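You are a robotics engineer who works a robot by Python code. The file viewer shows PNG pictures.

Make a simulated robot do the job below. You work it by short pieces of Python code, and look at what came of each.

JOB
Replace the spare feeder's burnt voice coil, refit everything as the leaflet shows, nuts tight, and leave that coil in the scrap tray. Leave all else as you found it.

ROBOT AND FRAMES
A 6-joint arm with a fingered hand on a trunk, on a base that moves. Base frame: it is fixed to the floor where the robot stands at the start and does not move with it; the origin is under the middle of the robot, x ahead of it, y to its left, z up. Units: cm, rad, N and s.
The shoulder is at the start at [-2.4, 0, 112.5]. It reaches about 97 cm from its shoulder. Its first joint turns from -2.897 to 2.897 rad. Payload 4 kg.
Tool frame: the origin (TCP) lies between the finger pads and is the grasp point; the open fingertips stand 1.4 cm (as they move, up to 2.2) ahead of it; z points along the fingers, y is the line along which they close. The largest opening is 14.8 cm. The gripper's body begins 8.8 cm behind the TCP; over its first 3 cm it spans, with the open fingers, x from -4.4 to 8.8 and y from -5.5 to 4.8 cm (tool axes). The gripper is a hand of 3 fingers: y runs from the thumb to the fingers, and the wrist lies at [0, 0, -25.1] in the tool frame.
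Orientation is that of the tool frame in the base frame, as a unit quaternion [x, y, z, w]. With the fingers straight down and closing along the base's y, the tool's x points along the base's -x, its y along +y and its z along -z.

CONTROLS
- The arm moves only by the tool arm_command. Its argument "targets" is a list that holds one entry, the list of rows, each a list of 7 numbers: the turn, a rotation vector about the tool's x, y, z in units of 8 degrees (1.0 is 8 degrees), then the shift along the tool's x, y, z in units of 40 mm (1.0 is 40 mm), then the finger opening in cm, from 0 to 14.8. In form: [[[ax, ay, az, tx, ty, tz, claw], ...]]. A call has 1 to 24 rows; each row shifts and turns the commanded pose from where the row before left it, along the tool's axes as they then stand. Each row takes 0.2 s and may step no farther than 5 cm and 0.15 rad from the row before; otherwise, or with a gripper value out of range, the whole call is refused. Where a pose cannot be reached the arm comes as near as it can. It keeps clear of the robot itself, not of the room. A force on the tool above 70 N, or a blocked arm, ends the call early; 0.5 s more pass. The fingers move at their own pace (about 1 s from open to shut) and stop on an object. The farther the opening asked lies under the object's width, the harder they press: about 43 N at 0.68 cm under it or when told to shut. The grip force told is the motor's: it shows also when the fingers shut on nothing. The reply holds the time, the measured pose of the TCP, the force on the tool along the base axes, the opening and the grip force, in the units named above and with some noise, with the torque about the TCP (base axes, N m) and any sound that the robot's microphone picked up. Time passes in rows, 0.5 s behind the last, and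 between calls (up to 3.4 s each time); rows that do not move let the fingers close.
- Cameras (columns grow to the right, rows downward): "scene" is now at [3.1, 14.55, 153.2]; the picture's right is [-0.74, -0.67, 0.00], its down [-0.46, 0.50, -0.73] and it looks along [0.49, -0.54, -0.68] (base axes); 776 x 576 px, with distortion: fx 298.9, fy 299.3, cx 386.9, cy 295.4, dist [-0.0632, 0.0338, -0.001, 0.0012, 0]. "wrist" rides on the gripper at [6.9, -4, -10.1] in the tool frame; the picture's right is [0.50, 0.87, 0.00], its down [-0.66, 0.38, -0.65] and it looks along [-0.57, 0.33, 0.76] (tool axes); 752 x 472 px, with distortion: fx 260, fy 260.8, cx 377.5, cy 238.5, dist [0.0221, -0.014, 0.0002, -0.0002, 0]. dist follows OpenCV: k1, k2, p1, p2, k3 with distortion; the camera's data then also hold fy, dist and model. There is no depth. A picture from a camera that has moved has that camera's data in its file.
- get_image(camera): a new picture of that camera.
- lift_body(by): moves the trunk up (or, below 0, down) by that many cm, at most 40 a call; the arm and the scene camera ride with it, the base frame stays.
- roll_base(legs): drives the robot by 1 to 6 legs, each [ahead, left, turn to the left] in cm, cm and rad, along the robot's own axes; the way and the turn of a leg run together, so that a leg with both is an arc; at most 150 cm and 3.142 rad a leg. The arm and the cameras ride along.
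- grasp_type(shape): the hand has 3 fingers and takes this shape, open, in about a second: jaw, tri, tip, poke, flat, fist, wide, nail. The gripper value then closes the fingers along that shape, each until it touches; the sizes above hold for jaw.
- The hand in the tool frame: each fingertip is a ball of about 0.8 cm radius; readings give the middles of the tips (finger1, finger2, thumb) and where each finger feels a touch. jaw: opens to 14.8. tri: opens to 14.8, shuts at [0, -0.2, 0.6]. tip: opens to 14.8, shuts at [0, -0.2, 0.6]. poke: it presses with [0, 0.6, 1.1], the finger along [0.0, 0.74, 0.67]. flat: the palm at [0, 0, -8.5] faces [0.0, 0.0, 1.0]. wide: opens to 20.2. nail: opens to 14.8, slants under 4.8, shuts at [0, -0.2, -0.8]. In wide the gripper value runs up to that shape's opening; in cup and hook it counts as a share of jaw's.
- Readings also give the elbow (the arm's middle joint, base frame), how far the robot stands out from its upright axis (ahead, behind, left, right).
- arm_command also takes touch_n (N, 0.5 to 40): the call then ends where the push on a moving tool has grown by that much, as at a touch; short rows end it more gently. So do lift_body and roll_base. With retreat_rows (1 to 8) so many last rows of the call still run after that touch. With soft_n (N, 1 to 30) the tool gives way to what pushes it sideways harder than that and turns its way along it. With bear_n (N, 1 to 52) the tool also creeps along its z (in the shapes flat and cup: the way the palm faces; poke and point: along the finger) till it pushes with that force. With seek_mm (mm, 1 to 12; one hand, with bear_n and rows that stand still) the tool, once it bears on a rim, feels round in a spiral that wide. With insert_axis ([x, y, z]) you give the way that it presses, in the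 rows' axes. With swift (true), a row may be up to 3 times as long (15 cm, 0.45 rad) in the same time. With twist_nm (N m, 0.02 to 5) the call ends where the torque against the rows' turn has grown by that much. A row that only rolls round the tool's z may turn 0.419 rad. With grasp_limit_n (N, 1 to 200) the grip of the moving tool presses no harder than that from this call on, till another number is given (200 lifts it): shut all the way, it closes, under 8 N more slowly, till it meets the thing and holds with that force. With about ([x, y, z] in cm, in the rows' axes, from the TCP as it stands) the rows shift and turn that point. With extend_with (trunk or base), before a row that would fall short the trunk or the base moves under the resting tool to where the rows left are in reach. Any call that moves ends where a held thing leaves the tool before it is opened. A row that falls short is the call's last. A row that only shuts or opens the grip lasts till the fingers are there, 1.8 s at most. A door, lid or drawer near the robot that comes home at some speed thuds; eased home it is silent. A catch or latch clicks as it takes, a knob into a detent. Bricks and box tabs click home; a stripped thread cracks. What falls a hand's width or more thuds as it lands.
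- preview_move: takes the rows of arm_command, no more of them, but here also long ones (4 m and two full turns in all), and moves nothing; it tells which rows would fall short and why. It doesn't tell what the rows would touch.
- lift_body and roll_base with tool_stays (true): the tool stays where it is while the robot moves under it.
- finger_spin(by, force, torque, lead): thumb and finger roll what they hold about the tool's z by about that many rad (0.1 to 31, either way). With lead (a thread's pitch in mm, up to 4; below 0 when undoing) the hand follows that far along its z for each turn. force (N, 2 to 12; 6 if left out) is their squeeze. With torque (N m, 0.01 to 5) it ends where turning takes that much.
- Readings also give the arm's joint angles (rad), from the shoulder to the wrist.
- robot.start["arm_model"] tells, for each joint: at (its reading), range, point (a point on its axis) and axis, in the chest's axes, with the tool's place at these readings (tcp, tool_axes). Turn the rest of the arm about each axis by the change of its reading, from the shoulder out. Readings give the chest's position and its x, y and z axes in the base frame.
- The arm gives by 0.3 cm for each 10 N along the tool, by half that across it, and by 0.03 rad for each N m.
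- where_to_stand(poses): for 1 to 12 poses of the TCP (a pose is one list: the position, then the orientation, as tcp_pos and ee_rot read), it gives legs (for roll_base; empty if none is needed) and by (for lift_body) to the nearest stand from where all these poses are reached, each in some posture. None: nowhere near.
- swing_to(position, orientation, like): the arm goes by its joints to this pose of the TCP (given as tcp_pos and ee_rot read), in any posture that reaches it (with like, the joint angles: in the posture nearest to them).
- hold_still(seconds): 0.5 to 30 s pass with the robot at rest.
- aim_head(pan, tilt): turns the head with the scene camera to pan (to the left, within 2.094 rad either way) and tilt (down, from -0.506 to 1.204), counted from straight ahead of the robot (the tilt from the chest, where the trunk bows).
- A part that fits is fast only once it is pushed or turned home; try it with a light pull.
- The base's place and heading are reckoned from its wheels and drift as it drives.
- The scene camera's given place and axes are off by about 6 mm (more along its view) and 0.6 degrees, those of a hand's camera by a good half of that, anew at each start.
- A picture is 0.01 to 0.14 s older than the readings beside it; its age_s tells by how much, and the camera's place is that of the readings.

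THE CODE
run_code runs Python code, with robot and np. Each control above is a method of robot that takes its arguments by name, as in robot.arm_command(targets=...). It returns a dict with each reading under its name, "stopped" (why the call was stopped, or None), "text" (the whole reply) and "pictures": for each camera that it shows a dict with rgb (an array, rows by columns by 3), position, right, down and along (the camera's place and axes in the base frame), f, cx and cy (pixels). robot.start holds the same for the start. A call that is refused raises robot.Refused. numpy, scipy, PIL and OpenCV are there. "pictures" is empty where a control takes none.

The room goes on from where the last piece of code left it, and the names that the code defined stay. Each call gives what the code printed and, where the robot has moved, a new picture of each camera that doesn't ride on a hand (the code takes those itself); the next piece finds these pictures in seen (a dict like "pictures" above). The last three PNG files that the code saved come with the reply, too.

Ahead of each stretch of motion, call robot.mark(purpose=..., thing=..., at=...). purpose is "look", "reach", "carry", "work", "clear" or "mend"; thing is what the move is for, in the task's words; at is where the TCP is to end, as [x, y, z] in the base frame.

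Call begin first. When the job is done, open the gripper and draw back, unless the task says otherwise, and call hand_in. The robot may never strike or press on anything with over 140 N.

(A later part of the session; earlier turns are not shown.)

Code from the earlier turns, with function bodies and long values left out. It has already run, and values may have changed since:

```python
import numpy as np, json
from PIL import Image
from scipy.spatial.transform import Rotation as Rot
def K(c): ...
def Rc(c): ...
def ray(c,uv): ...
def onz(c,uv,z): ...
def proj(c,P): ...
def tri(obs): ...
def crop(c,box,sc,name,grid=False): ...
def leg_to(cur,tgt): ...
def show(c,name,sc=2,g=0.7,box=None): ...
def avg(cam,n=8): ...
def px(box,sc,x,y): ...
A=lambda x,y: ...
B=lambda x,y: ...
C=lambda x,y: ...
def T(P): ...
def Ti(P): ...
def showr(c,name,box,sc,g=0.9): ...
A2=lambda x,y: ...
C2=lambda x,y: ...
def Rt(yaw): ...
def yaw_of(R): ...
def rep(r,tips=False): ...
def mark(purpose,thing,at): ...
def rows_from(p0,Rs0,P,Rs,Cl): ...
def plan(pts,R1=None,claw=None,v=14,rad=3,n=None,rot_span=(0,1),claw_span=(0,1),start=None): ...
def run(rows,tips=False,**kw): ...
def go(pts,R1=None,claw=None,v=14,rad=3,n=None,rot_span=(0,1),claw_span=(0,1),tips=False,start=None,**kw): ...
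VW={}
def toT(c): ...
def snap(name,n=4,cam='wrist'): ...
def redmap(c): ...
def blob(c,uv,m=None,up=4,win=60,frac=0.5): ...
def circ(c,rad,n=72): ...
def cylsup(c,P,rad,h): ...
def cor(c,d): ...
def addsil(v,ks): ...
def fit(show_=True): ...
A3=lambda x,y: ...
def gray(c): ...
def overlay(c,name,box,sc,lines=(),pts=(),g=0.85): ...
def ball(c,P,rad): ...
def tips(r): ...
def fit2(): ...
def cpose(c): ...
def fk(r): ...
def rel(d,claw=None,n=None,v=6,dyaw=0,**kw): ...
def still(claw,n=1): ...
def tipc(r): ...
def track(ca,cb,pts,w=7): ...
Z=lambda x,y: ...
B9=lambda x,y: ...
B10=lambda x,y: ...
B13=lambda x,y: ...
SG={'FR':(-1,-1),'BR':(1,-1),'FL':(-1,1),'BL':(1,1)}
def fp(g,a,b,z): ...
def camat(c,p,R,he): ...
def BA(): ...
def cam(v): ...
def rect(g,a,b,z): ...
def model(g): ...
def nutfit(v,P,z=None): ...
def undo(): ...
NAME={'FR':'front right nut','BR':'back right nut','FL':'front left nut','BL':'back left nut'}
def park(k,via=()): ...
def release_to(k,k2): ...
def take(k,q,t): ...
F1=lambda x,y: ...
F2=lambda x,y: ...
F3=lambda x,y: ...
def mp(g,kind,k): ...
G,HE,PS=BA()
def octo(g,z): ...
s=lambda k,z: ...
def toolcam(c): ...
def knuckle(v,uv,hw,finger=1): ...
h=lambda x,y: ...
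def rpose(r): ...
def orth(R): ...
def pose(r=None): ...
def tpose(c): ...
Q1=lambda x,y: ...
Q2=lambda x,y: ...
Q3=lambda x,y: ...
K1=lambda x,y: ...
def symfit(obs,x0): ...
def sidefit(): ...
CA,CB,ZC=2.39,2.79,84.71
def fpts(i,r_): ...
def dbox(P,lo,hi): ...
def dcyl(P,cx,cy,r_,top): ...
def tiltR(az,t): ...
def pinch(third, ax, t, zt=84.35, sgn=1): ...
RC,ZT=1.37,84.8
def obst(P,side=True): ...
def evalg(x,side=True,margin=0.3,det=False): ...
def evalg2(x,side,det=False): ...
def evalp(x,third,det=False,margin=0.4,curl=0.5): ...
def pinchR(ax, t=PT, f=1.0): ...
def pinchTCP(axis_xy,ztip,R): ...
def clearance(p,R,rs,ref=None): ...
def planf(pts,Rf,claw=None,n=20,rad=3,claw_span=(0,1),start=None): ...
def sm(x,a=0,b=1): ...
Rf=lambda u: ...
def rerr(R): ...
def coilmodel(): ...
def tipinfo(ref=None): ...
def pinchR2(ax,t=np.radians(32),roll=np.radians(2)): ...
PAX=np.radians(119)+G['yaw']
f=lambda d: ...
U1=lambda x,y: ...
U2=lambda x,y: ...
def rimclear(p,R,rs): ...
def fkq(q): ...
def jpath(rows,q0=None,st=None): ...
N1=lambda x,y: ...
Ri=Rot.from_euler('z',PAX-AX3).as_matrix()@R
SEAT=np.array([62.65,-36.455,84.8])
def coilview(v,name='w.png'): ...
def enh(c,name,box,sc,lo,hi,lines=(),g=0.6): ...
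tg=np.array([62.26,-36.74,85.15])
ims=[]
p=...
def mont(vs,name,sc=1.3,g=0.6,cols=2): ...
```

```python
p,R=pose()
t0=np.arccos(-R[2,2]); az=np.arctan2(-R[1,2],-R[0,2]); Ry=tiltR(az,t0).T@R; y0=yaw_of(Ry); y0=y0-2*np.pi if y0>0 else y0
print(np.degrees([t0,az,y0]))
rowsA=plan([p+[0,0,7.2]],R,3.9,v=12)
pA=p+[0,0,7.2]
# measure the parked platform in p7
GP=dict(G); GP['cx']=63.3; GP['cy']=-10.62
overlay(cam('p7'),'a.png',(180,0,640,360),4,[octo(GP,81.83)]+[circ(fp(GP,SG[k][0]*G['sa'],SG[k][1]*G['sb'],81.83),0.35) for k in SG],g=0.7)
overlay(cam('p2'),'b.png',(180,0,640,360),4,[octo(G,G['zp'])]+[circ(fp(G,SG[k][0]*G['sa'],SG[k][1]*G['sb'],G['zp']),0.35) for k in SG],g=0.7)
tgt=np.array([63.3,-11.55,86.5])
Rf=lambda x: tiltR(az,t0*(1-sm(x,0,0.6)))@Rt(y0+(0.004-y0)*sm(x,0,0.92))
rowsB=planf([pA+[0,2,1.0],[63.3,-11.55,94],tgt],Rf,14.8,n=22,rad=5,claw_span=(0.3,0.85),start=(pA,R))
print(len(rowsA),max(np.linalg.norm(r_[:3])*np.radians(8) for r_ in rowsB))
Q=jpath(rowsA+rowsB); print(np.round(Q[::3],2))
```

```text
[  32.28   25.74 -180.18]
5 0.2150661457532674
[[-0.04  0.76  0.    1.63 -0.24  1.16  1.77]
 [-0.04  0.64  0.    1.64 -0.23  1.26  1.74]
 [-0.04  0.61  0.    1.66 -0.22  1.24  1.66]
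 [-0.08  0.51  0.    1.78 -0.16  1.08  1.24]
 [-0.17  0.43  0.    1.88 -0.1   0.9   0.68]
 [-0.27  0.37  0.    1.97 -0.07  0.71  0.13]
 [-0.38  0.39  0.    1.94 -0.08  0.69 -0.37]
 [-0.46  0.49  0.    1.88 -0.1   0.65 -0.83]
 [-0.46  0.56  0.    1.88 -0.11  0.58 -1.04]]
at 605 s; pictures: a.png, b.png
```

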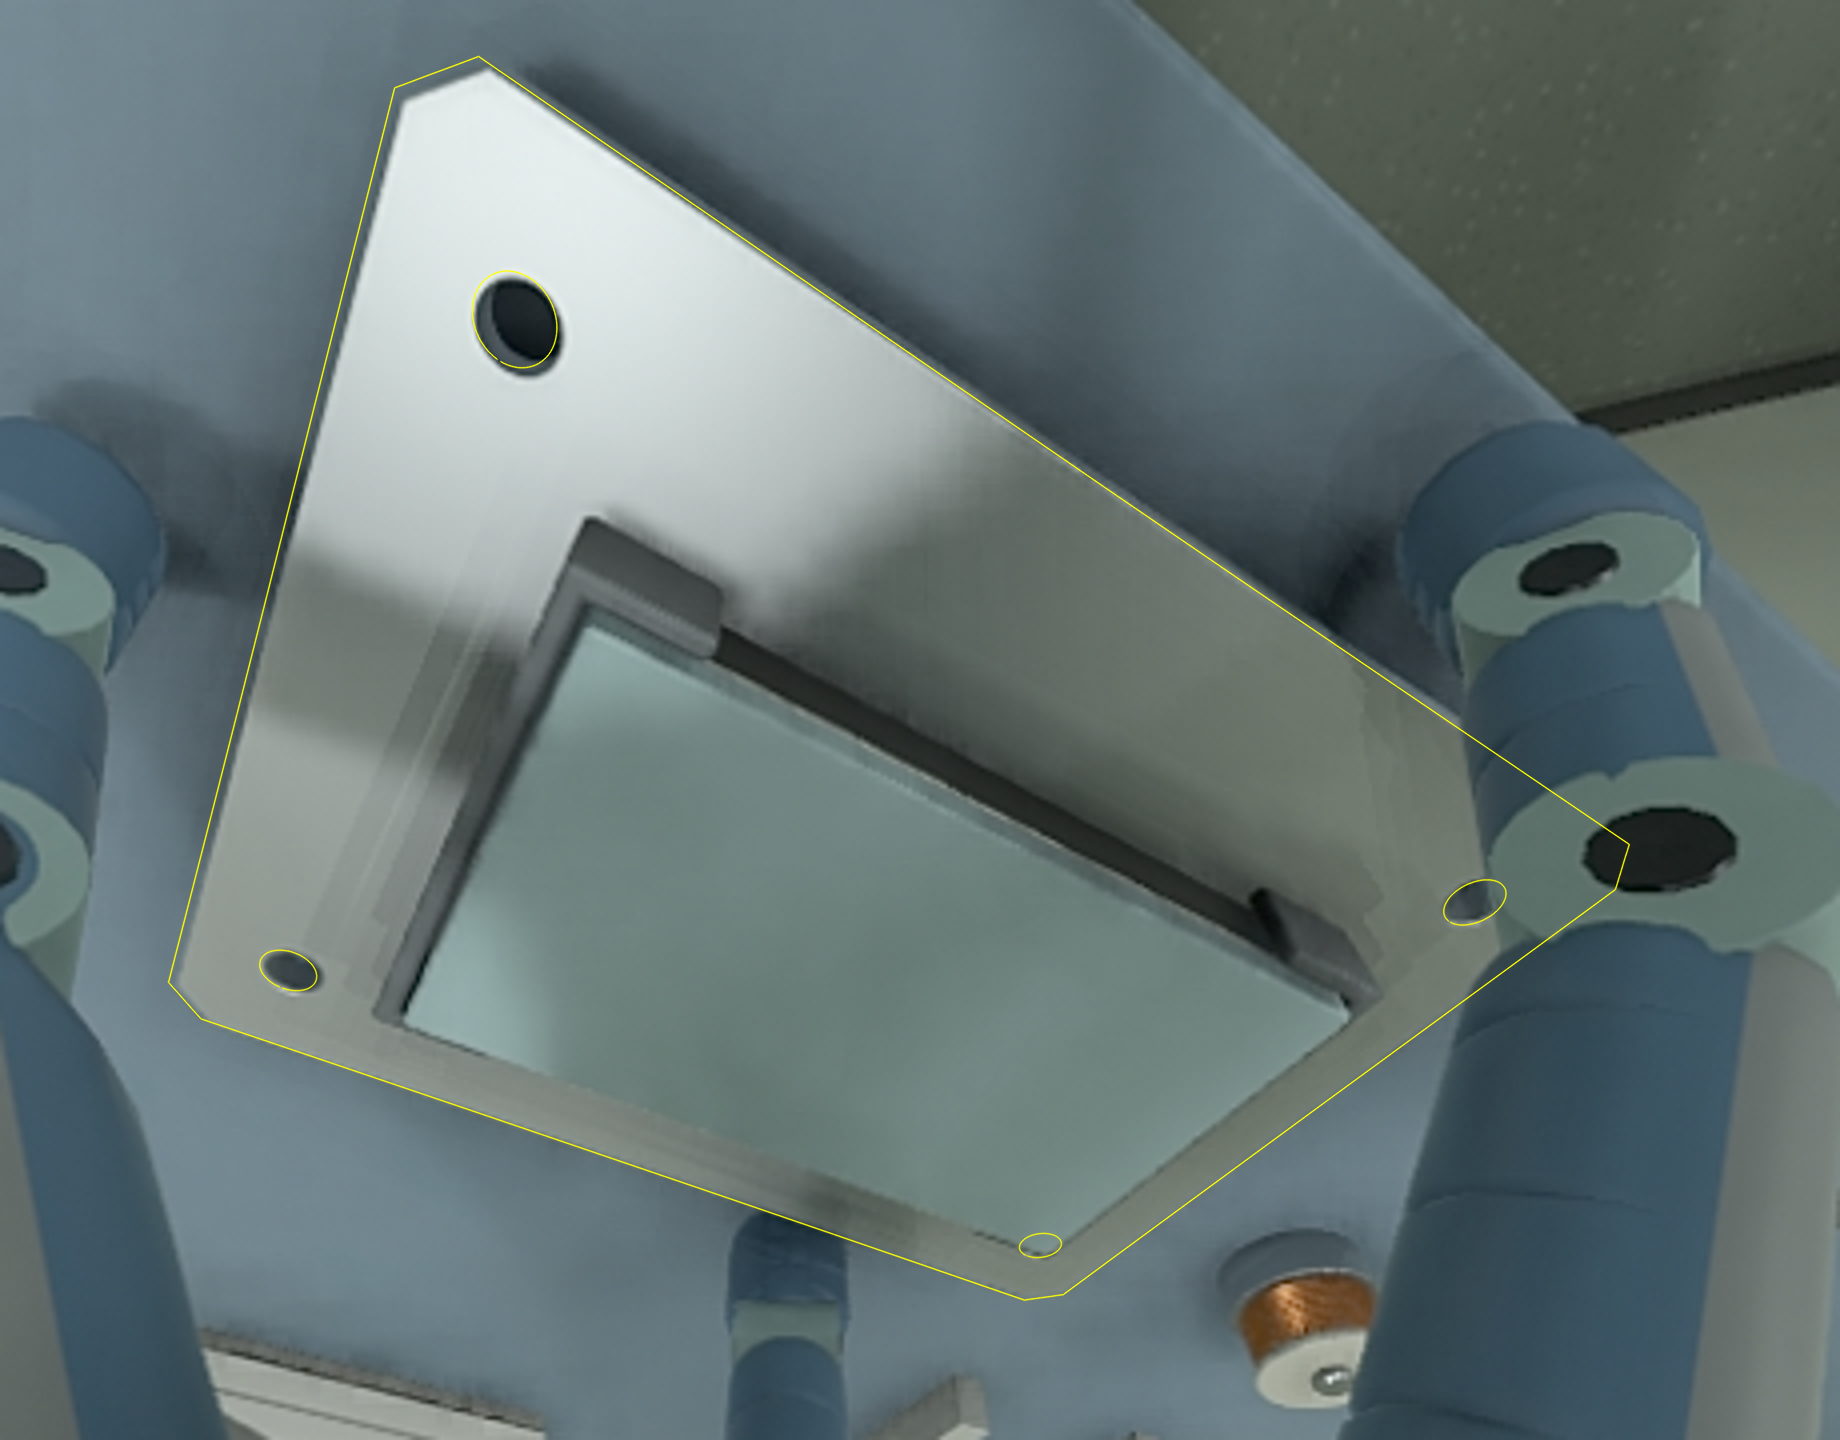

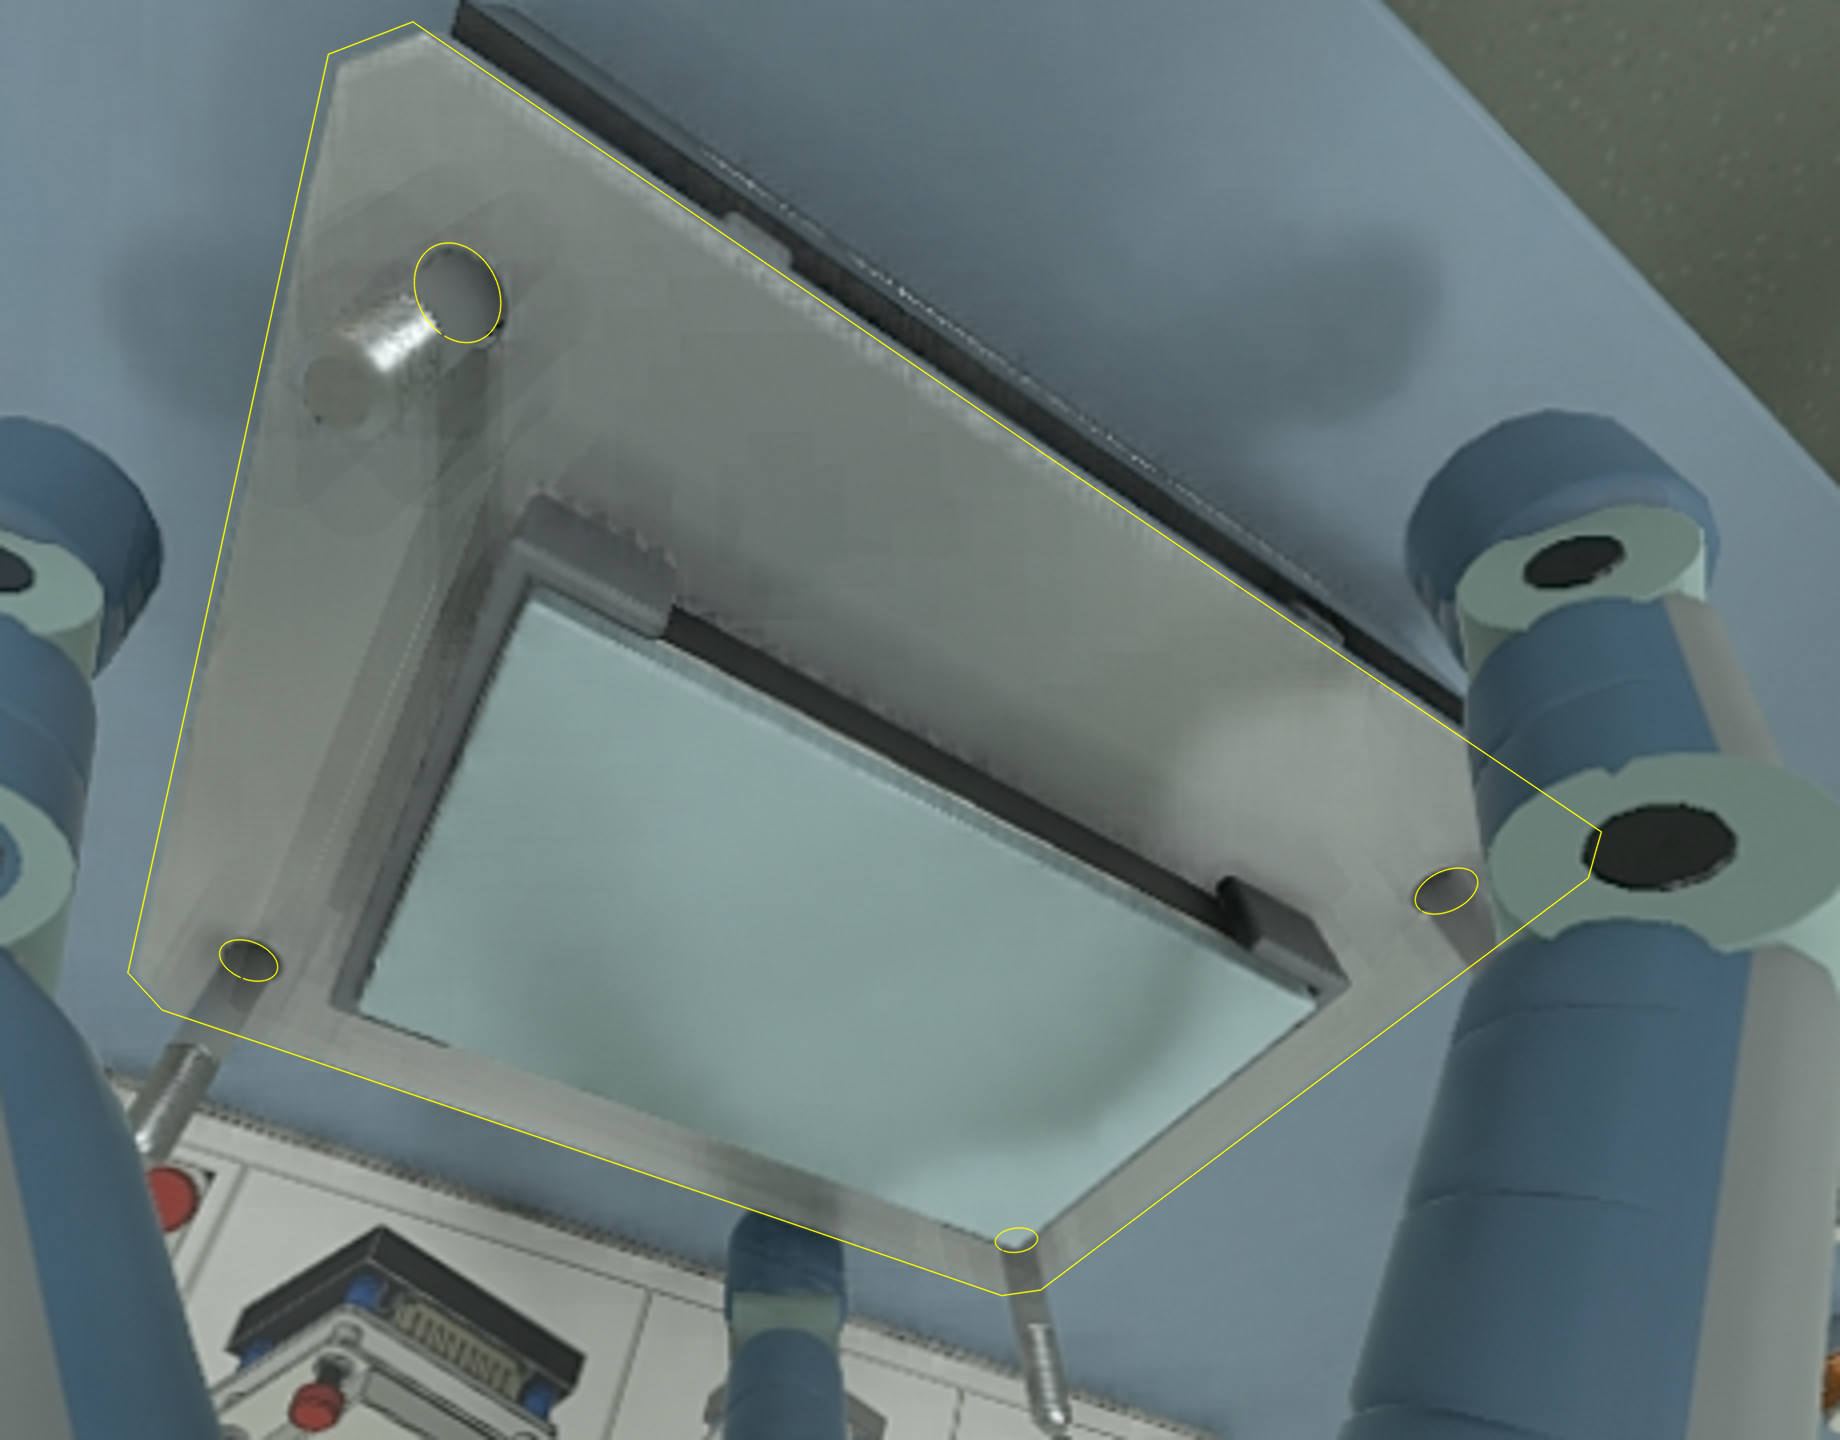

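```python
mark('clear','new voice coil',pA)
r=run(rowsA,touch_n=6)
c=snap('n11',5); show(c,'a.png',2,0.6)
overlay(cam('n11'),'w.png',(230,0,530,230),6,[circ(fp(G,sa*CA,sb*CB,ZT),1.35) for sa in(-1,1) for sb in(-1,1)]+[rect(G,2,.7,84.68)]+[circ(mp(G,'s',k),0.3) for k in SG],g=0.55)
```

```text
t=608.0 p [ 62.27 -36.69  92.75] yaw 3.069 tilt [-0.48, -0.232] F [-0.27  0.1  -1.  ] M [ 0.03 -0.03 -0.03] gap 3.87 gf 0.0 | stop: None
     joints allow a turn about the tool's z of: [1.222, -4.712]
at 608 s; pictures: scene, a.png, w.png
```

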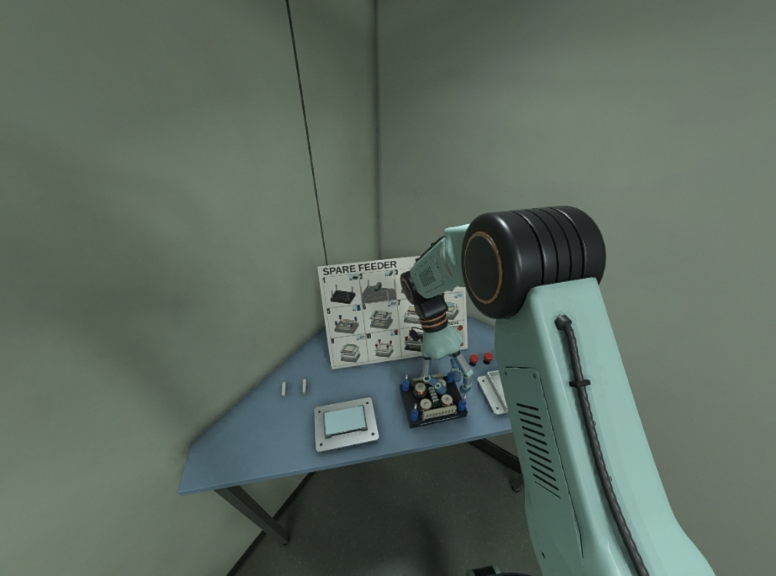

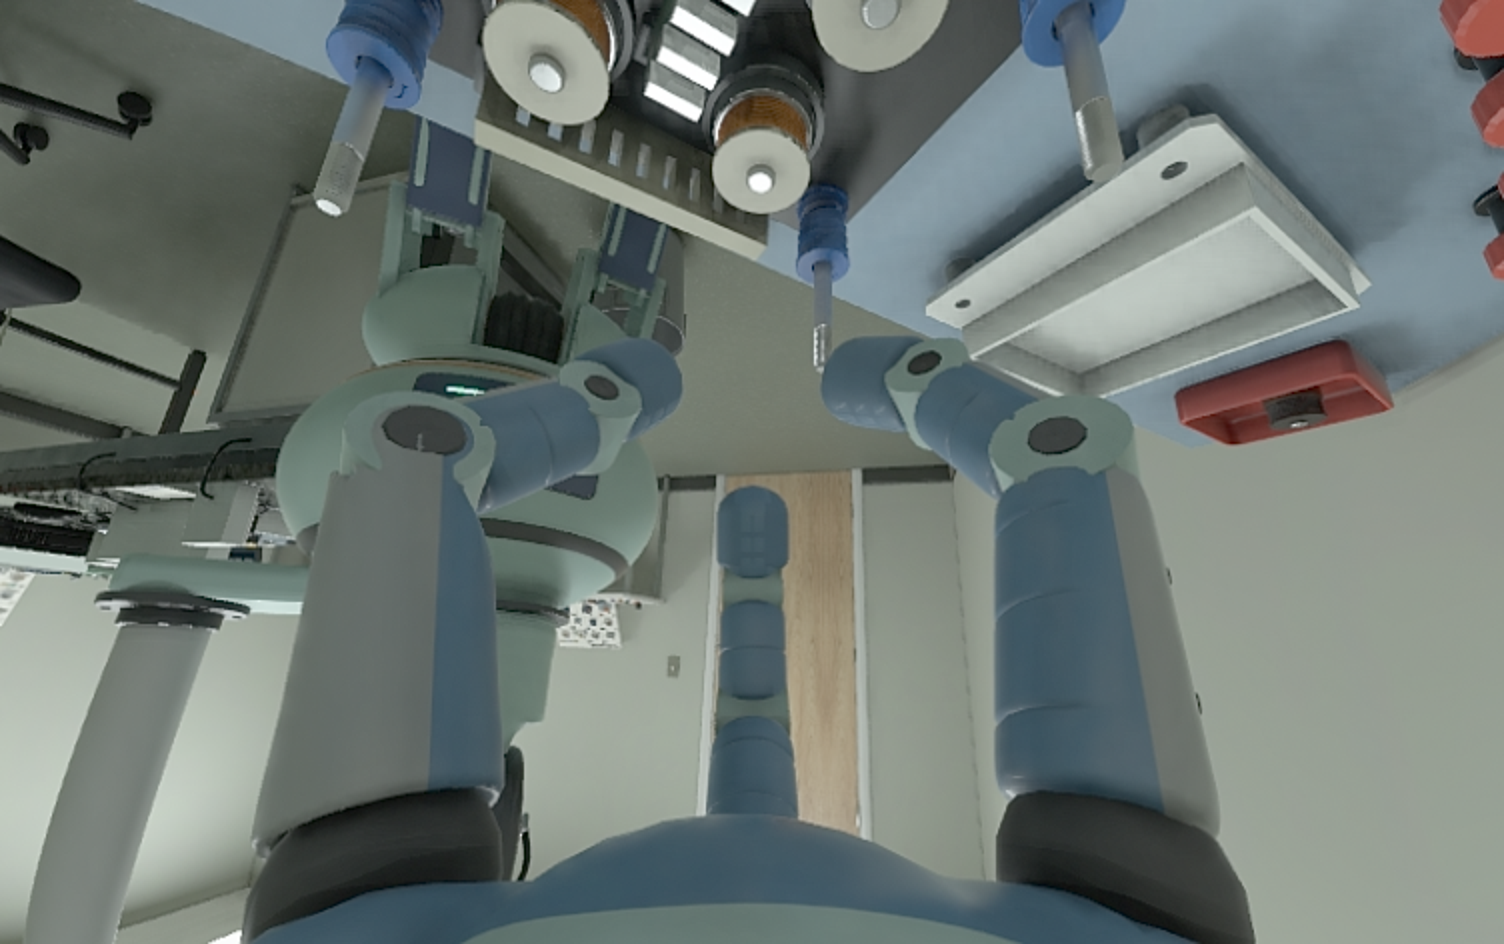

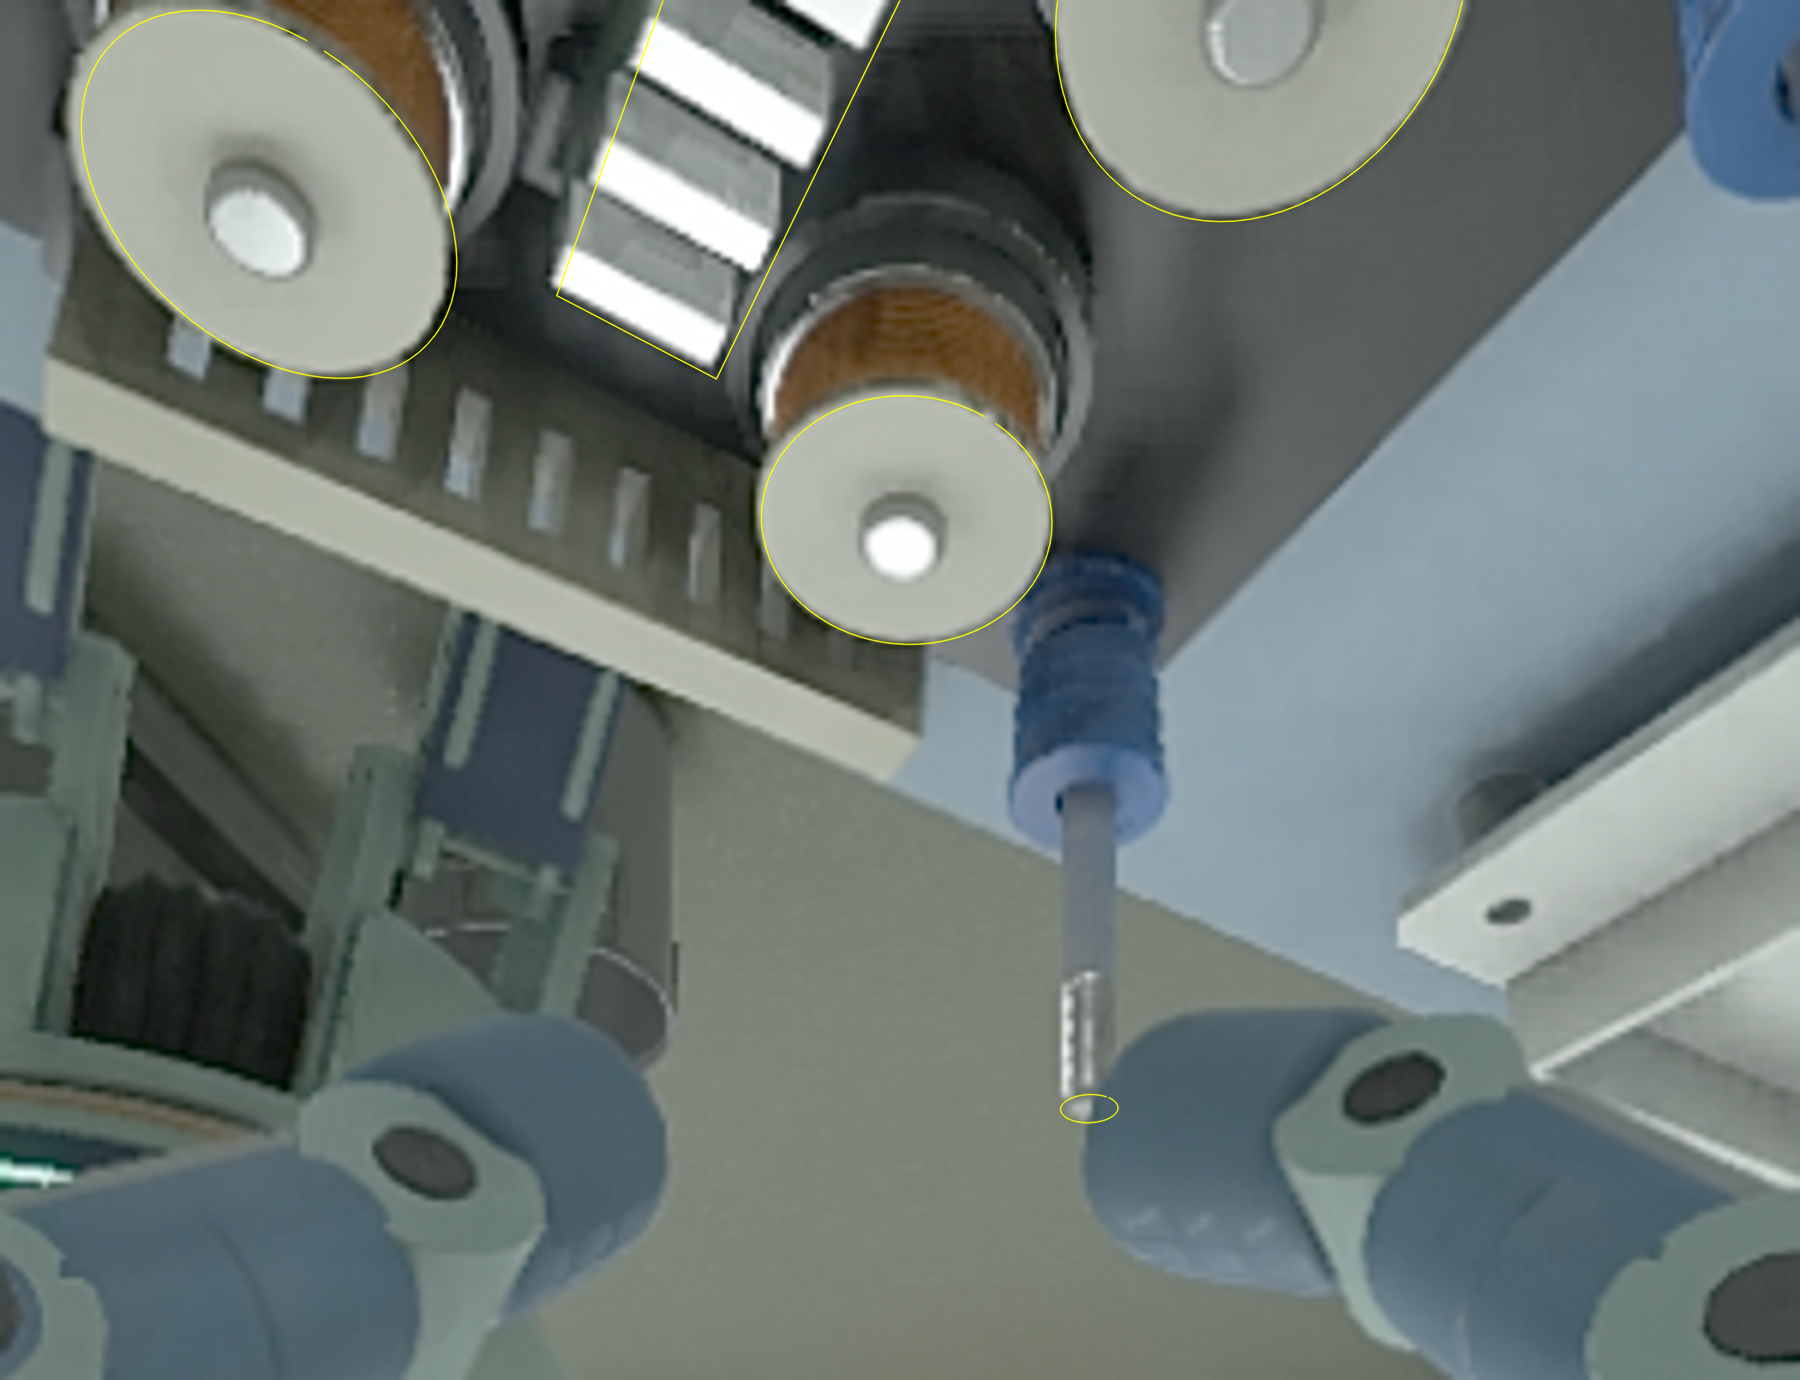

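```python
c=cam('n11')
def uv(x,y,box,sc): return np.array([(x+0.5)/sc-0.5+box[0],(y+0.5)/sc-0.5+box[1]])
B=(230,0)
cs=[onz(c,uv(x,y,B,6),85.05) for x,y in [(46,357),(44,425),(887,780),(920,737)]]
print(np.round(np.array(cs).reshape(-1,3)-[G['cx'],G['cy'],0],2))
for v in ['c1','c2','c3','n5','n4']:
    print(v,tpose(VW[v])[0],yaw_of(tpose(VW[v])[1]))
L=[np.array(x).reshape(3) for x in cs]; L=L+[L[0]]
overlay(cam('c1'),'a.png',(0,0,752,472),2.4,[L],g=0.55)
overlay(cam('c2'),'b.png',(0,0,752,472),2.4,[L],g=0.55)
```

```text
[[-4.41  4.24 85.05]
 [-5.12  4.23 85.05]
 [-5.11 -4.14 85.05]
 [-4.35 -4.12 85.05]]
c1 [ 63.5  -35.92  94.03] 0.005232383438860427
c2 [ 61.91 -36.8   88.58] 3.0320781001383965
c3 [ 62.03 -36.86  85.63] 3.0292760326982267
n5 [ 62.34 -36.81  87.7 ] 3.06540767071208
n4 [67.78  1.91 83.8 ] -1.7202637909762744
at 608 s; pictures: a.png, b.png
```

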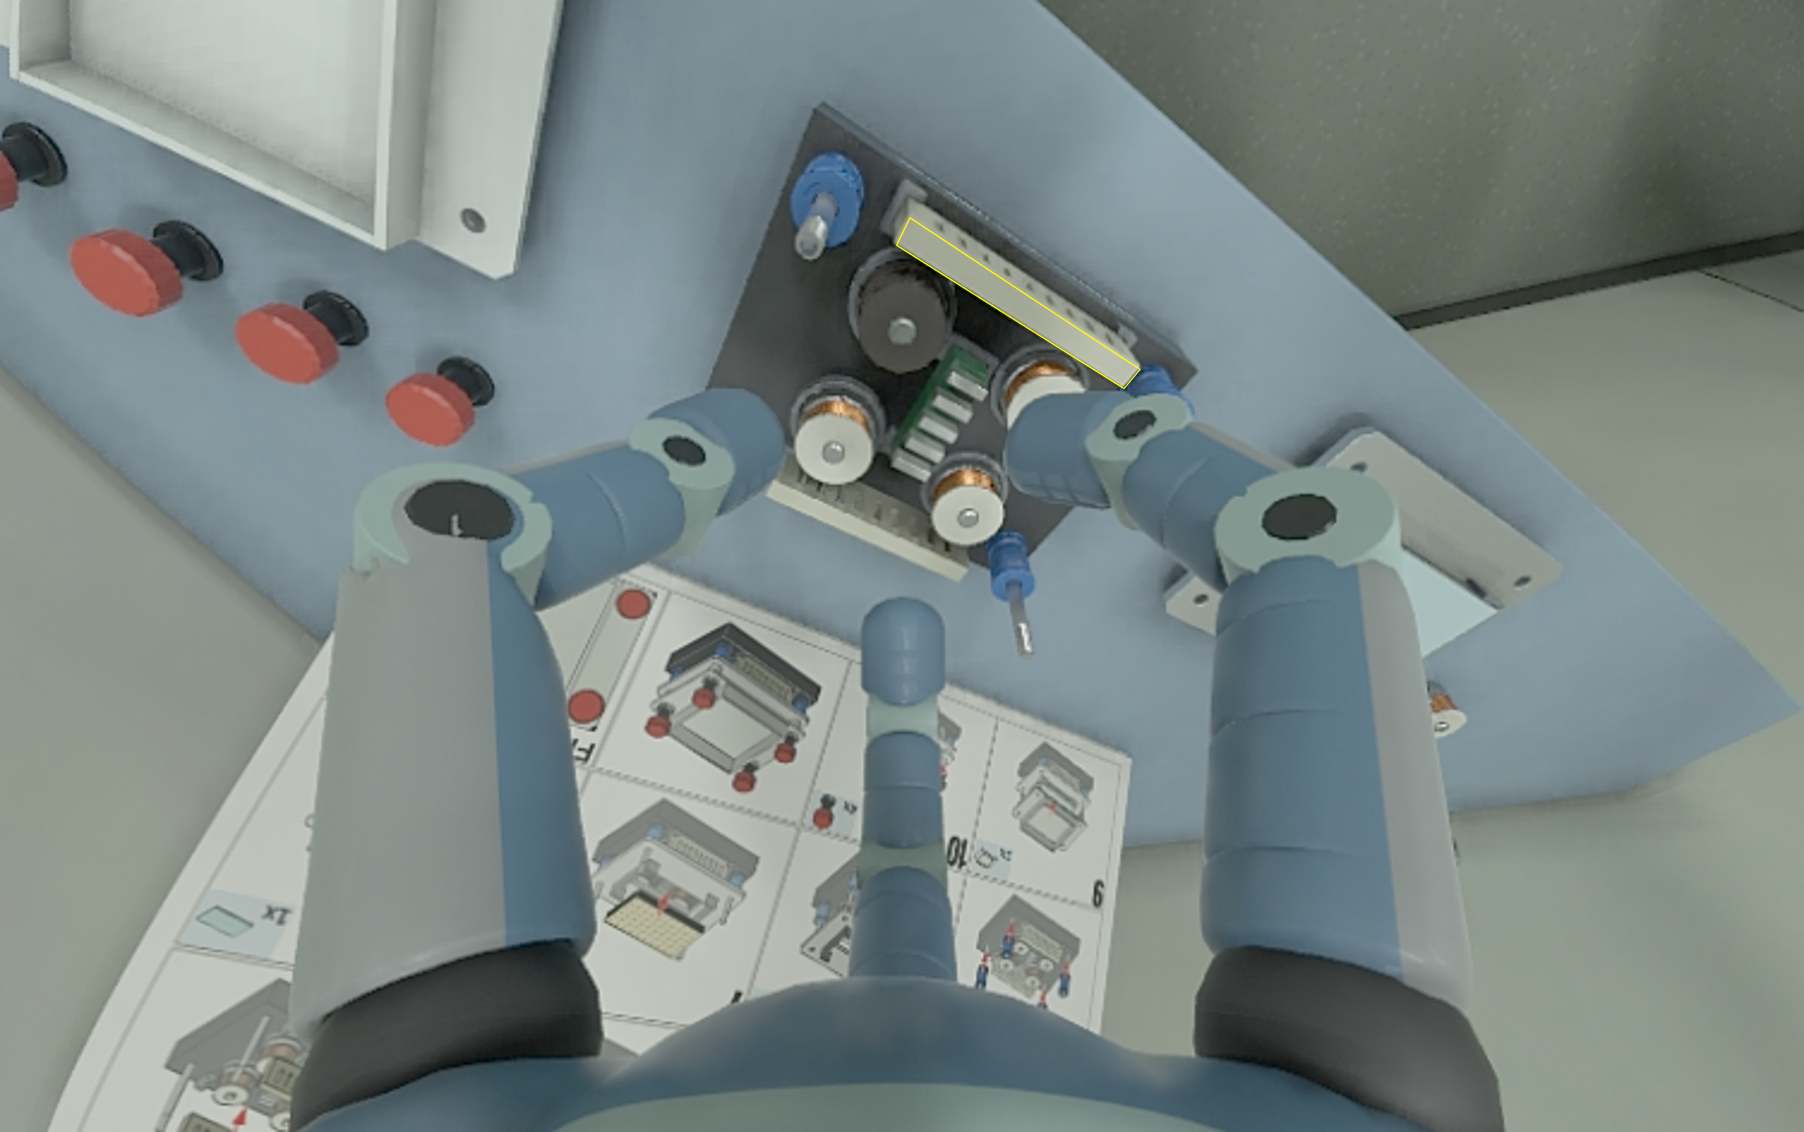

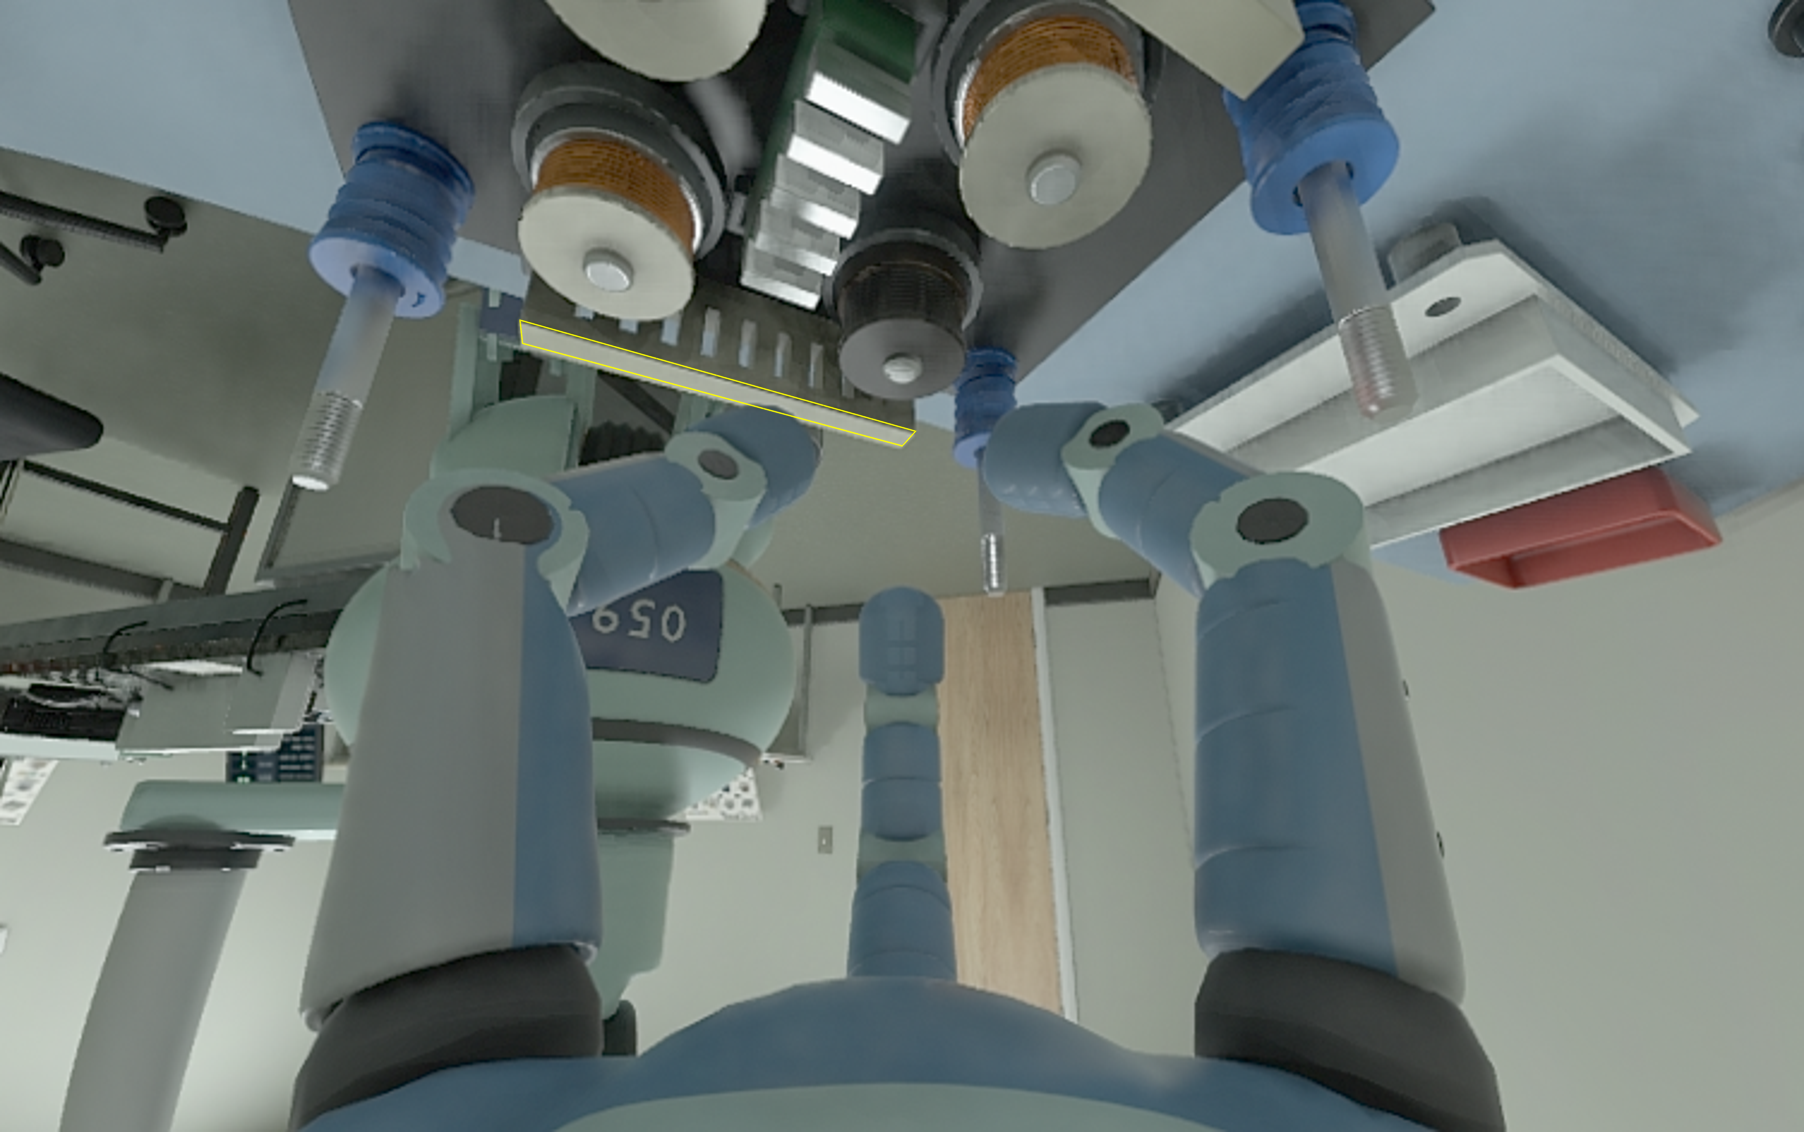

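```python
p,R=pose()
t0=np.arccos(-R[2,2]); az=np.arctan2(-R[1,2],-R[0,2]); Ry=tiltR(az,t0).T@R; y0=yaw_of(Ry); y0=y0-2*np.pi if y0>0 else y0
tgt=np.array([63.3,-11.7,85.5])
Rf=lambda x: tiltR(az,t0*(1-sm(x,0,0.55)))@Rt(y0+(0.004-y0)*sm(x,0,0.8))
rowsB=planf([p+[0,2,1.2],[63.3,-11.7,94],tgt],Rf,14.8,n=24,rad=5,claw_span=(0.25,0.75))
# check the height of the fingertips and when the turn ends
pp,RR=p.copy(),R.copy()
for i,r_ in enumerate(rowsB):
    pp=pp+RR@np.array(r_[3:6])*4; RR=RR@Rot.from_rotvec(np.array(r_[:3])*np.radians(8)).as_matrix()
    if i%3==2: print(i,pp,'%.2f'%yaw_of(RR),'%.2f'%np.arccos(-RR[2,2]),'%.1f'%r_[6])
pv=robot.preview_move(targets=[rowsB]); print(pv['text'])
```

```text
2 [ 62.27 -35.52  93.37] -2.97 0.49 3.9
5 [ 62.41 -31.62  93.96] -2.34 0.32 3.9
8 [ 62.64 -26.31  93.97] -1.70 0.14 5.7
11 [ 62.88 -21.01  93.98] -1.05 0.01 9.3
14 [ 63.12 -15.71  93.93] -0.40 0.00 13.0
17 [ 63.29 -11.91  90.79] -0.03 0.00 14.8
20 [ 63.3  -11.7   86.83] 0.00 0.00 14.8
23 [ 63.3 -11.7  85.5] 0.00 0.00 14.8
every row is in reach
fingertips at the last pose, as now bent (base frame): [[51.1, -34.8, 84.8], [55.3, -36.9, 84.8], [51.5, -39.6, 84.8]]
at 608 s; pictures: scene
```

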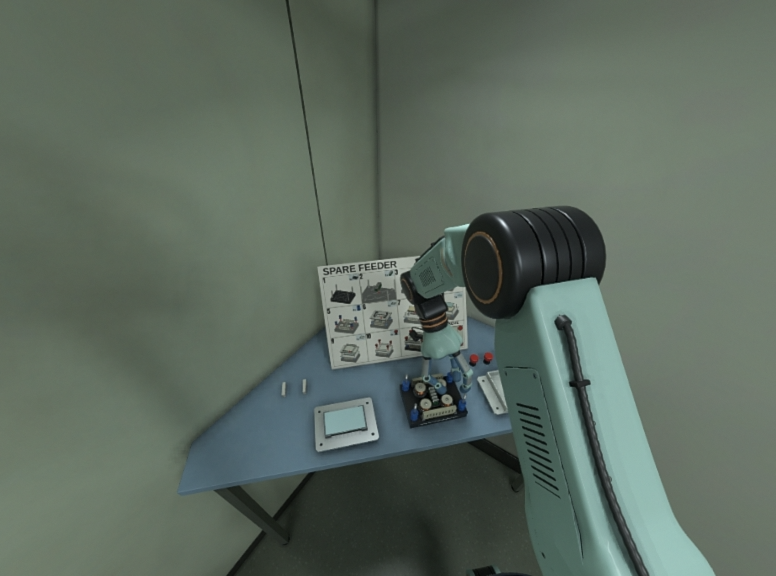

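```python
mark('reach','platform with light and pane',tgt)
r=run(rowsB,swift=True)
c=snap('q1',4)
GP['cy']=-10.6
overlay(cam('q1'),'a.png',(140,0,640,360),3.6,[octo(GP,81.83)]+[circ(fp(GP,SG[k][0]*G['sa'],SG[k][1]*G['sb'],81.83),0.35) for k in SG],g=0.7)
```

```text
t=613.1 p [ 63.29 -11.74  85.43] yaw 0.000 tilt [-0.006, -0.006] F [-0.45  0.02  0.1 ] M [ 0.01  0.04 -0.03] gap 14.78 gf 0.1 | stop: None
     joints allow a turn about the tool's z of: [4.014, -1.92]
at 613 s; pictures: scene, a.png
```

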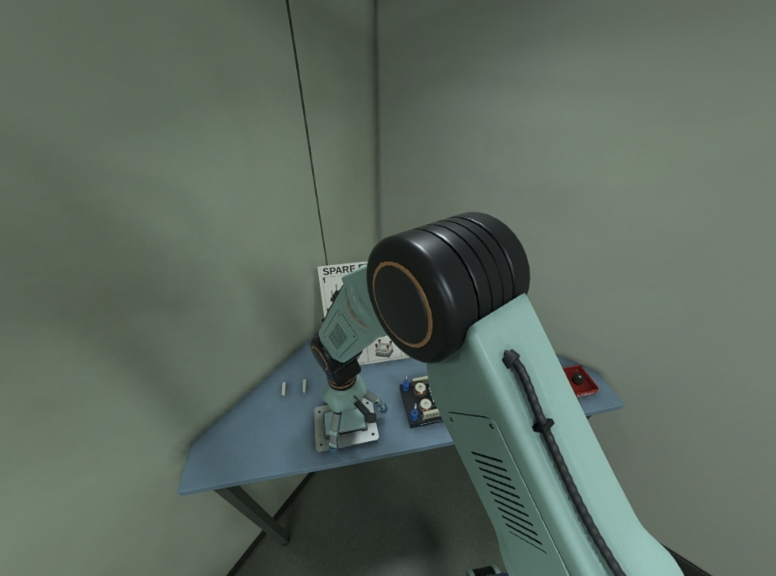

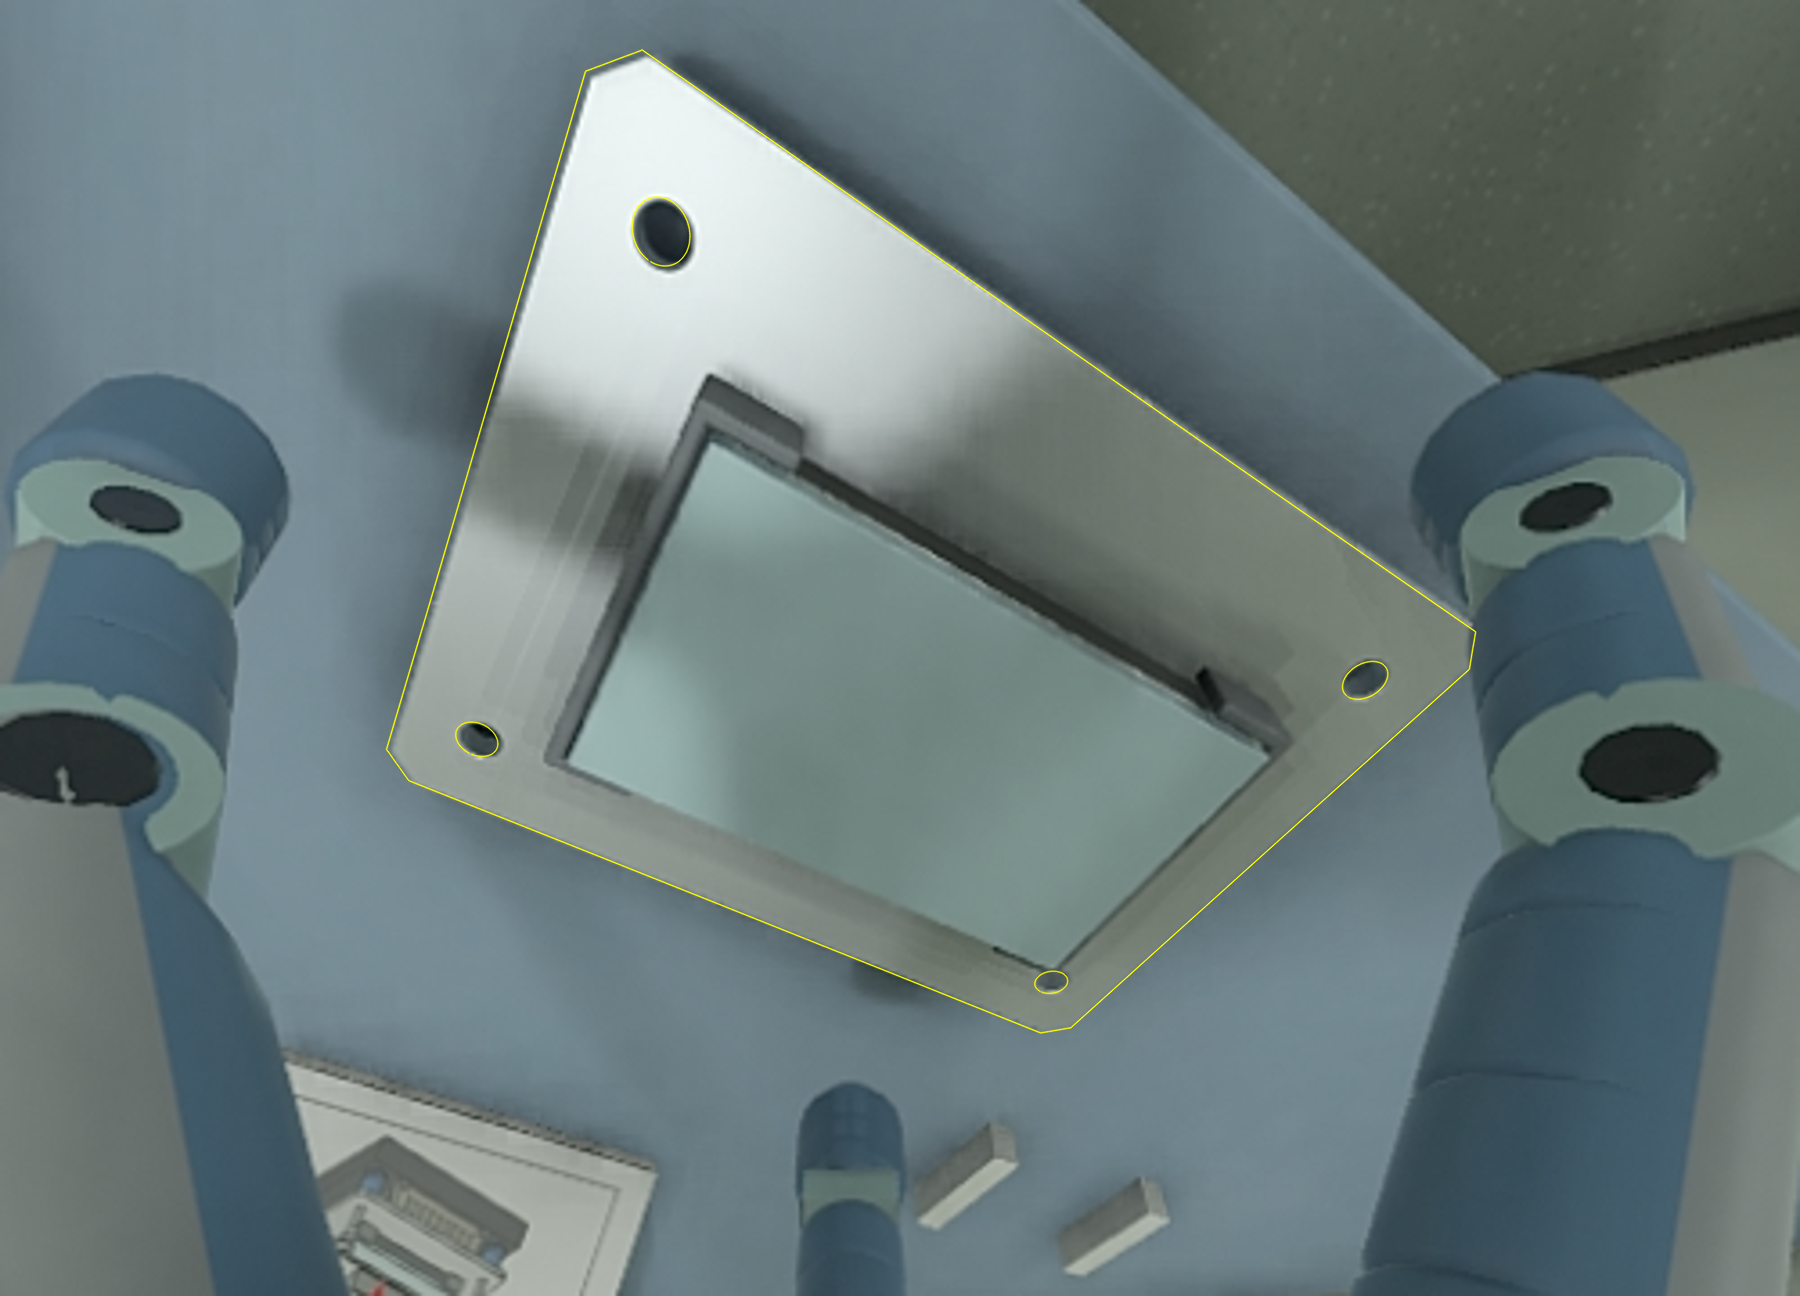

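```python
tg=np.array([63.31,-11.68,82.0])
mark('reach','platform with light and pane',tg)
r=go([tg],0.004,14.8,v=6,touch_n=6)
if not r['stopped']:
    r=run([[0.,0,0,0,0,0,c_] for c_ in (14.2,13.6,13.1,12.6,12.3,12.3)],tips=True,grasp_limit_n=14)
c=snap('q2',4)
overlay(cam('q2'),'a.png',(140,0,640,360),3.6,[octo(GP,81.83)]+[circ(fp(GP,SG[k][0]*G['sa'],SG[k][1]*G['sb'],81.83),0.35) for k in SG],g=0.7)
```

```text
t=614.9 p [ 63.35 -11.59  81.93] yaw 0.011 tilt [0.001, -0.0] F [-0.11 -0.71 -0.7 ] M [0. 0. 0.] gap 14.78 gf 0.0 | stop: None
     joints allow a turn about the tool's z of: [4.014, -1.92]
t=616.6 p [ 63.33 -11.62  81.95] yaw 0.012 tilt [-0.0, -0.002] F [-0.23 -0.22  0.5 ] M [-0.06  0.04  0.01] gap 13.83 gf 13.3 | stop: None
     mean force: [0.31, 0.39, 0.26]
     fingertips: [[6.2, 3.34, 0.89], [-6.28, 3.49, 0.92], [0.02, -7.03, 0.87]]
     touch: [[5.67, 3.45, 0.55], [-5.74, 3.49, 0.44], [-0.02, -6.53, 0.39]]
     joints allow a turn about the tool's z of: [4.014, -1.92]
at 617 s; pictures: scene, a.png
```

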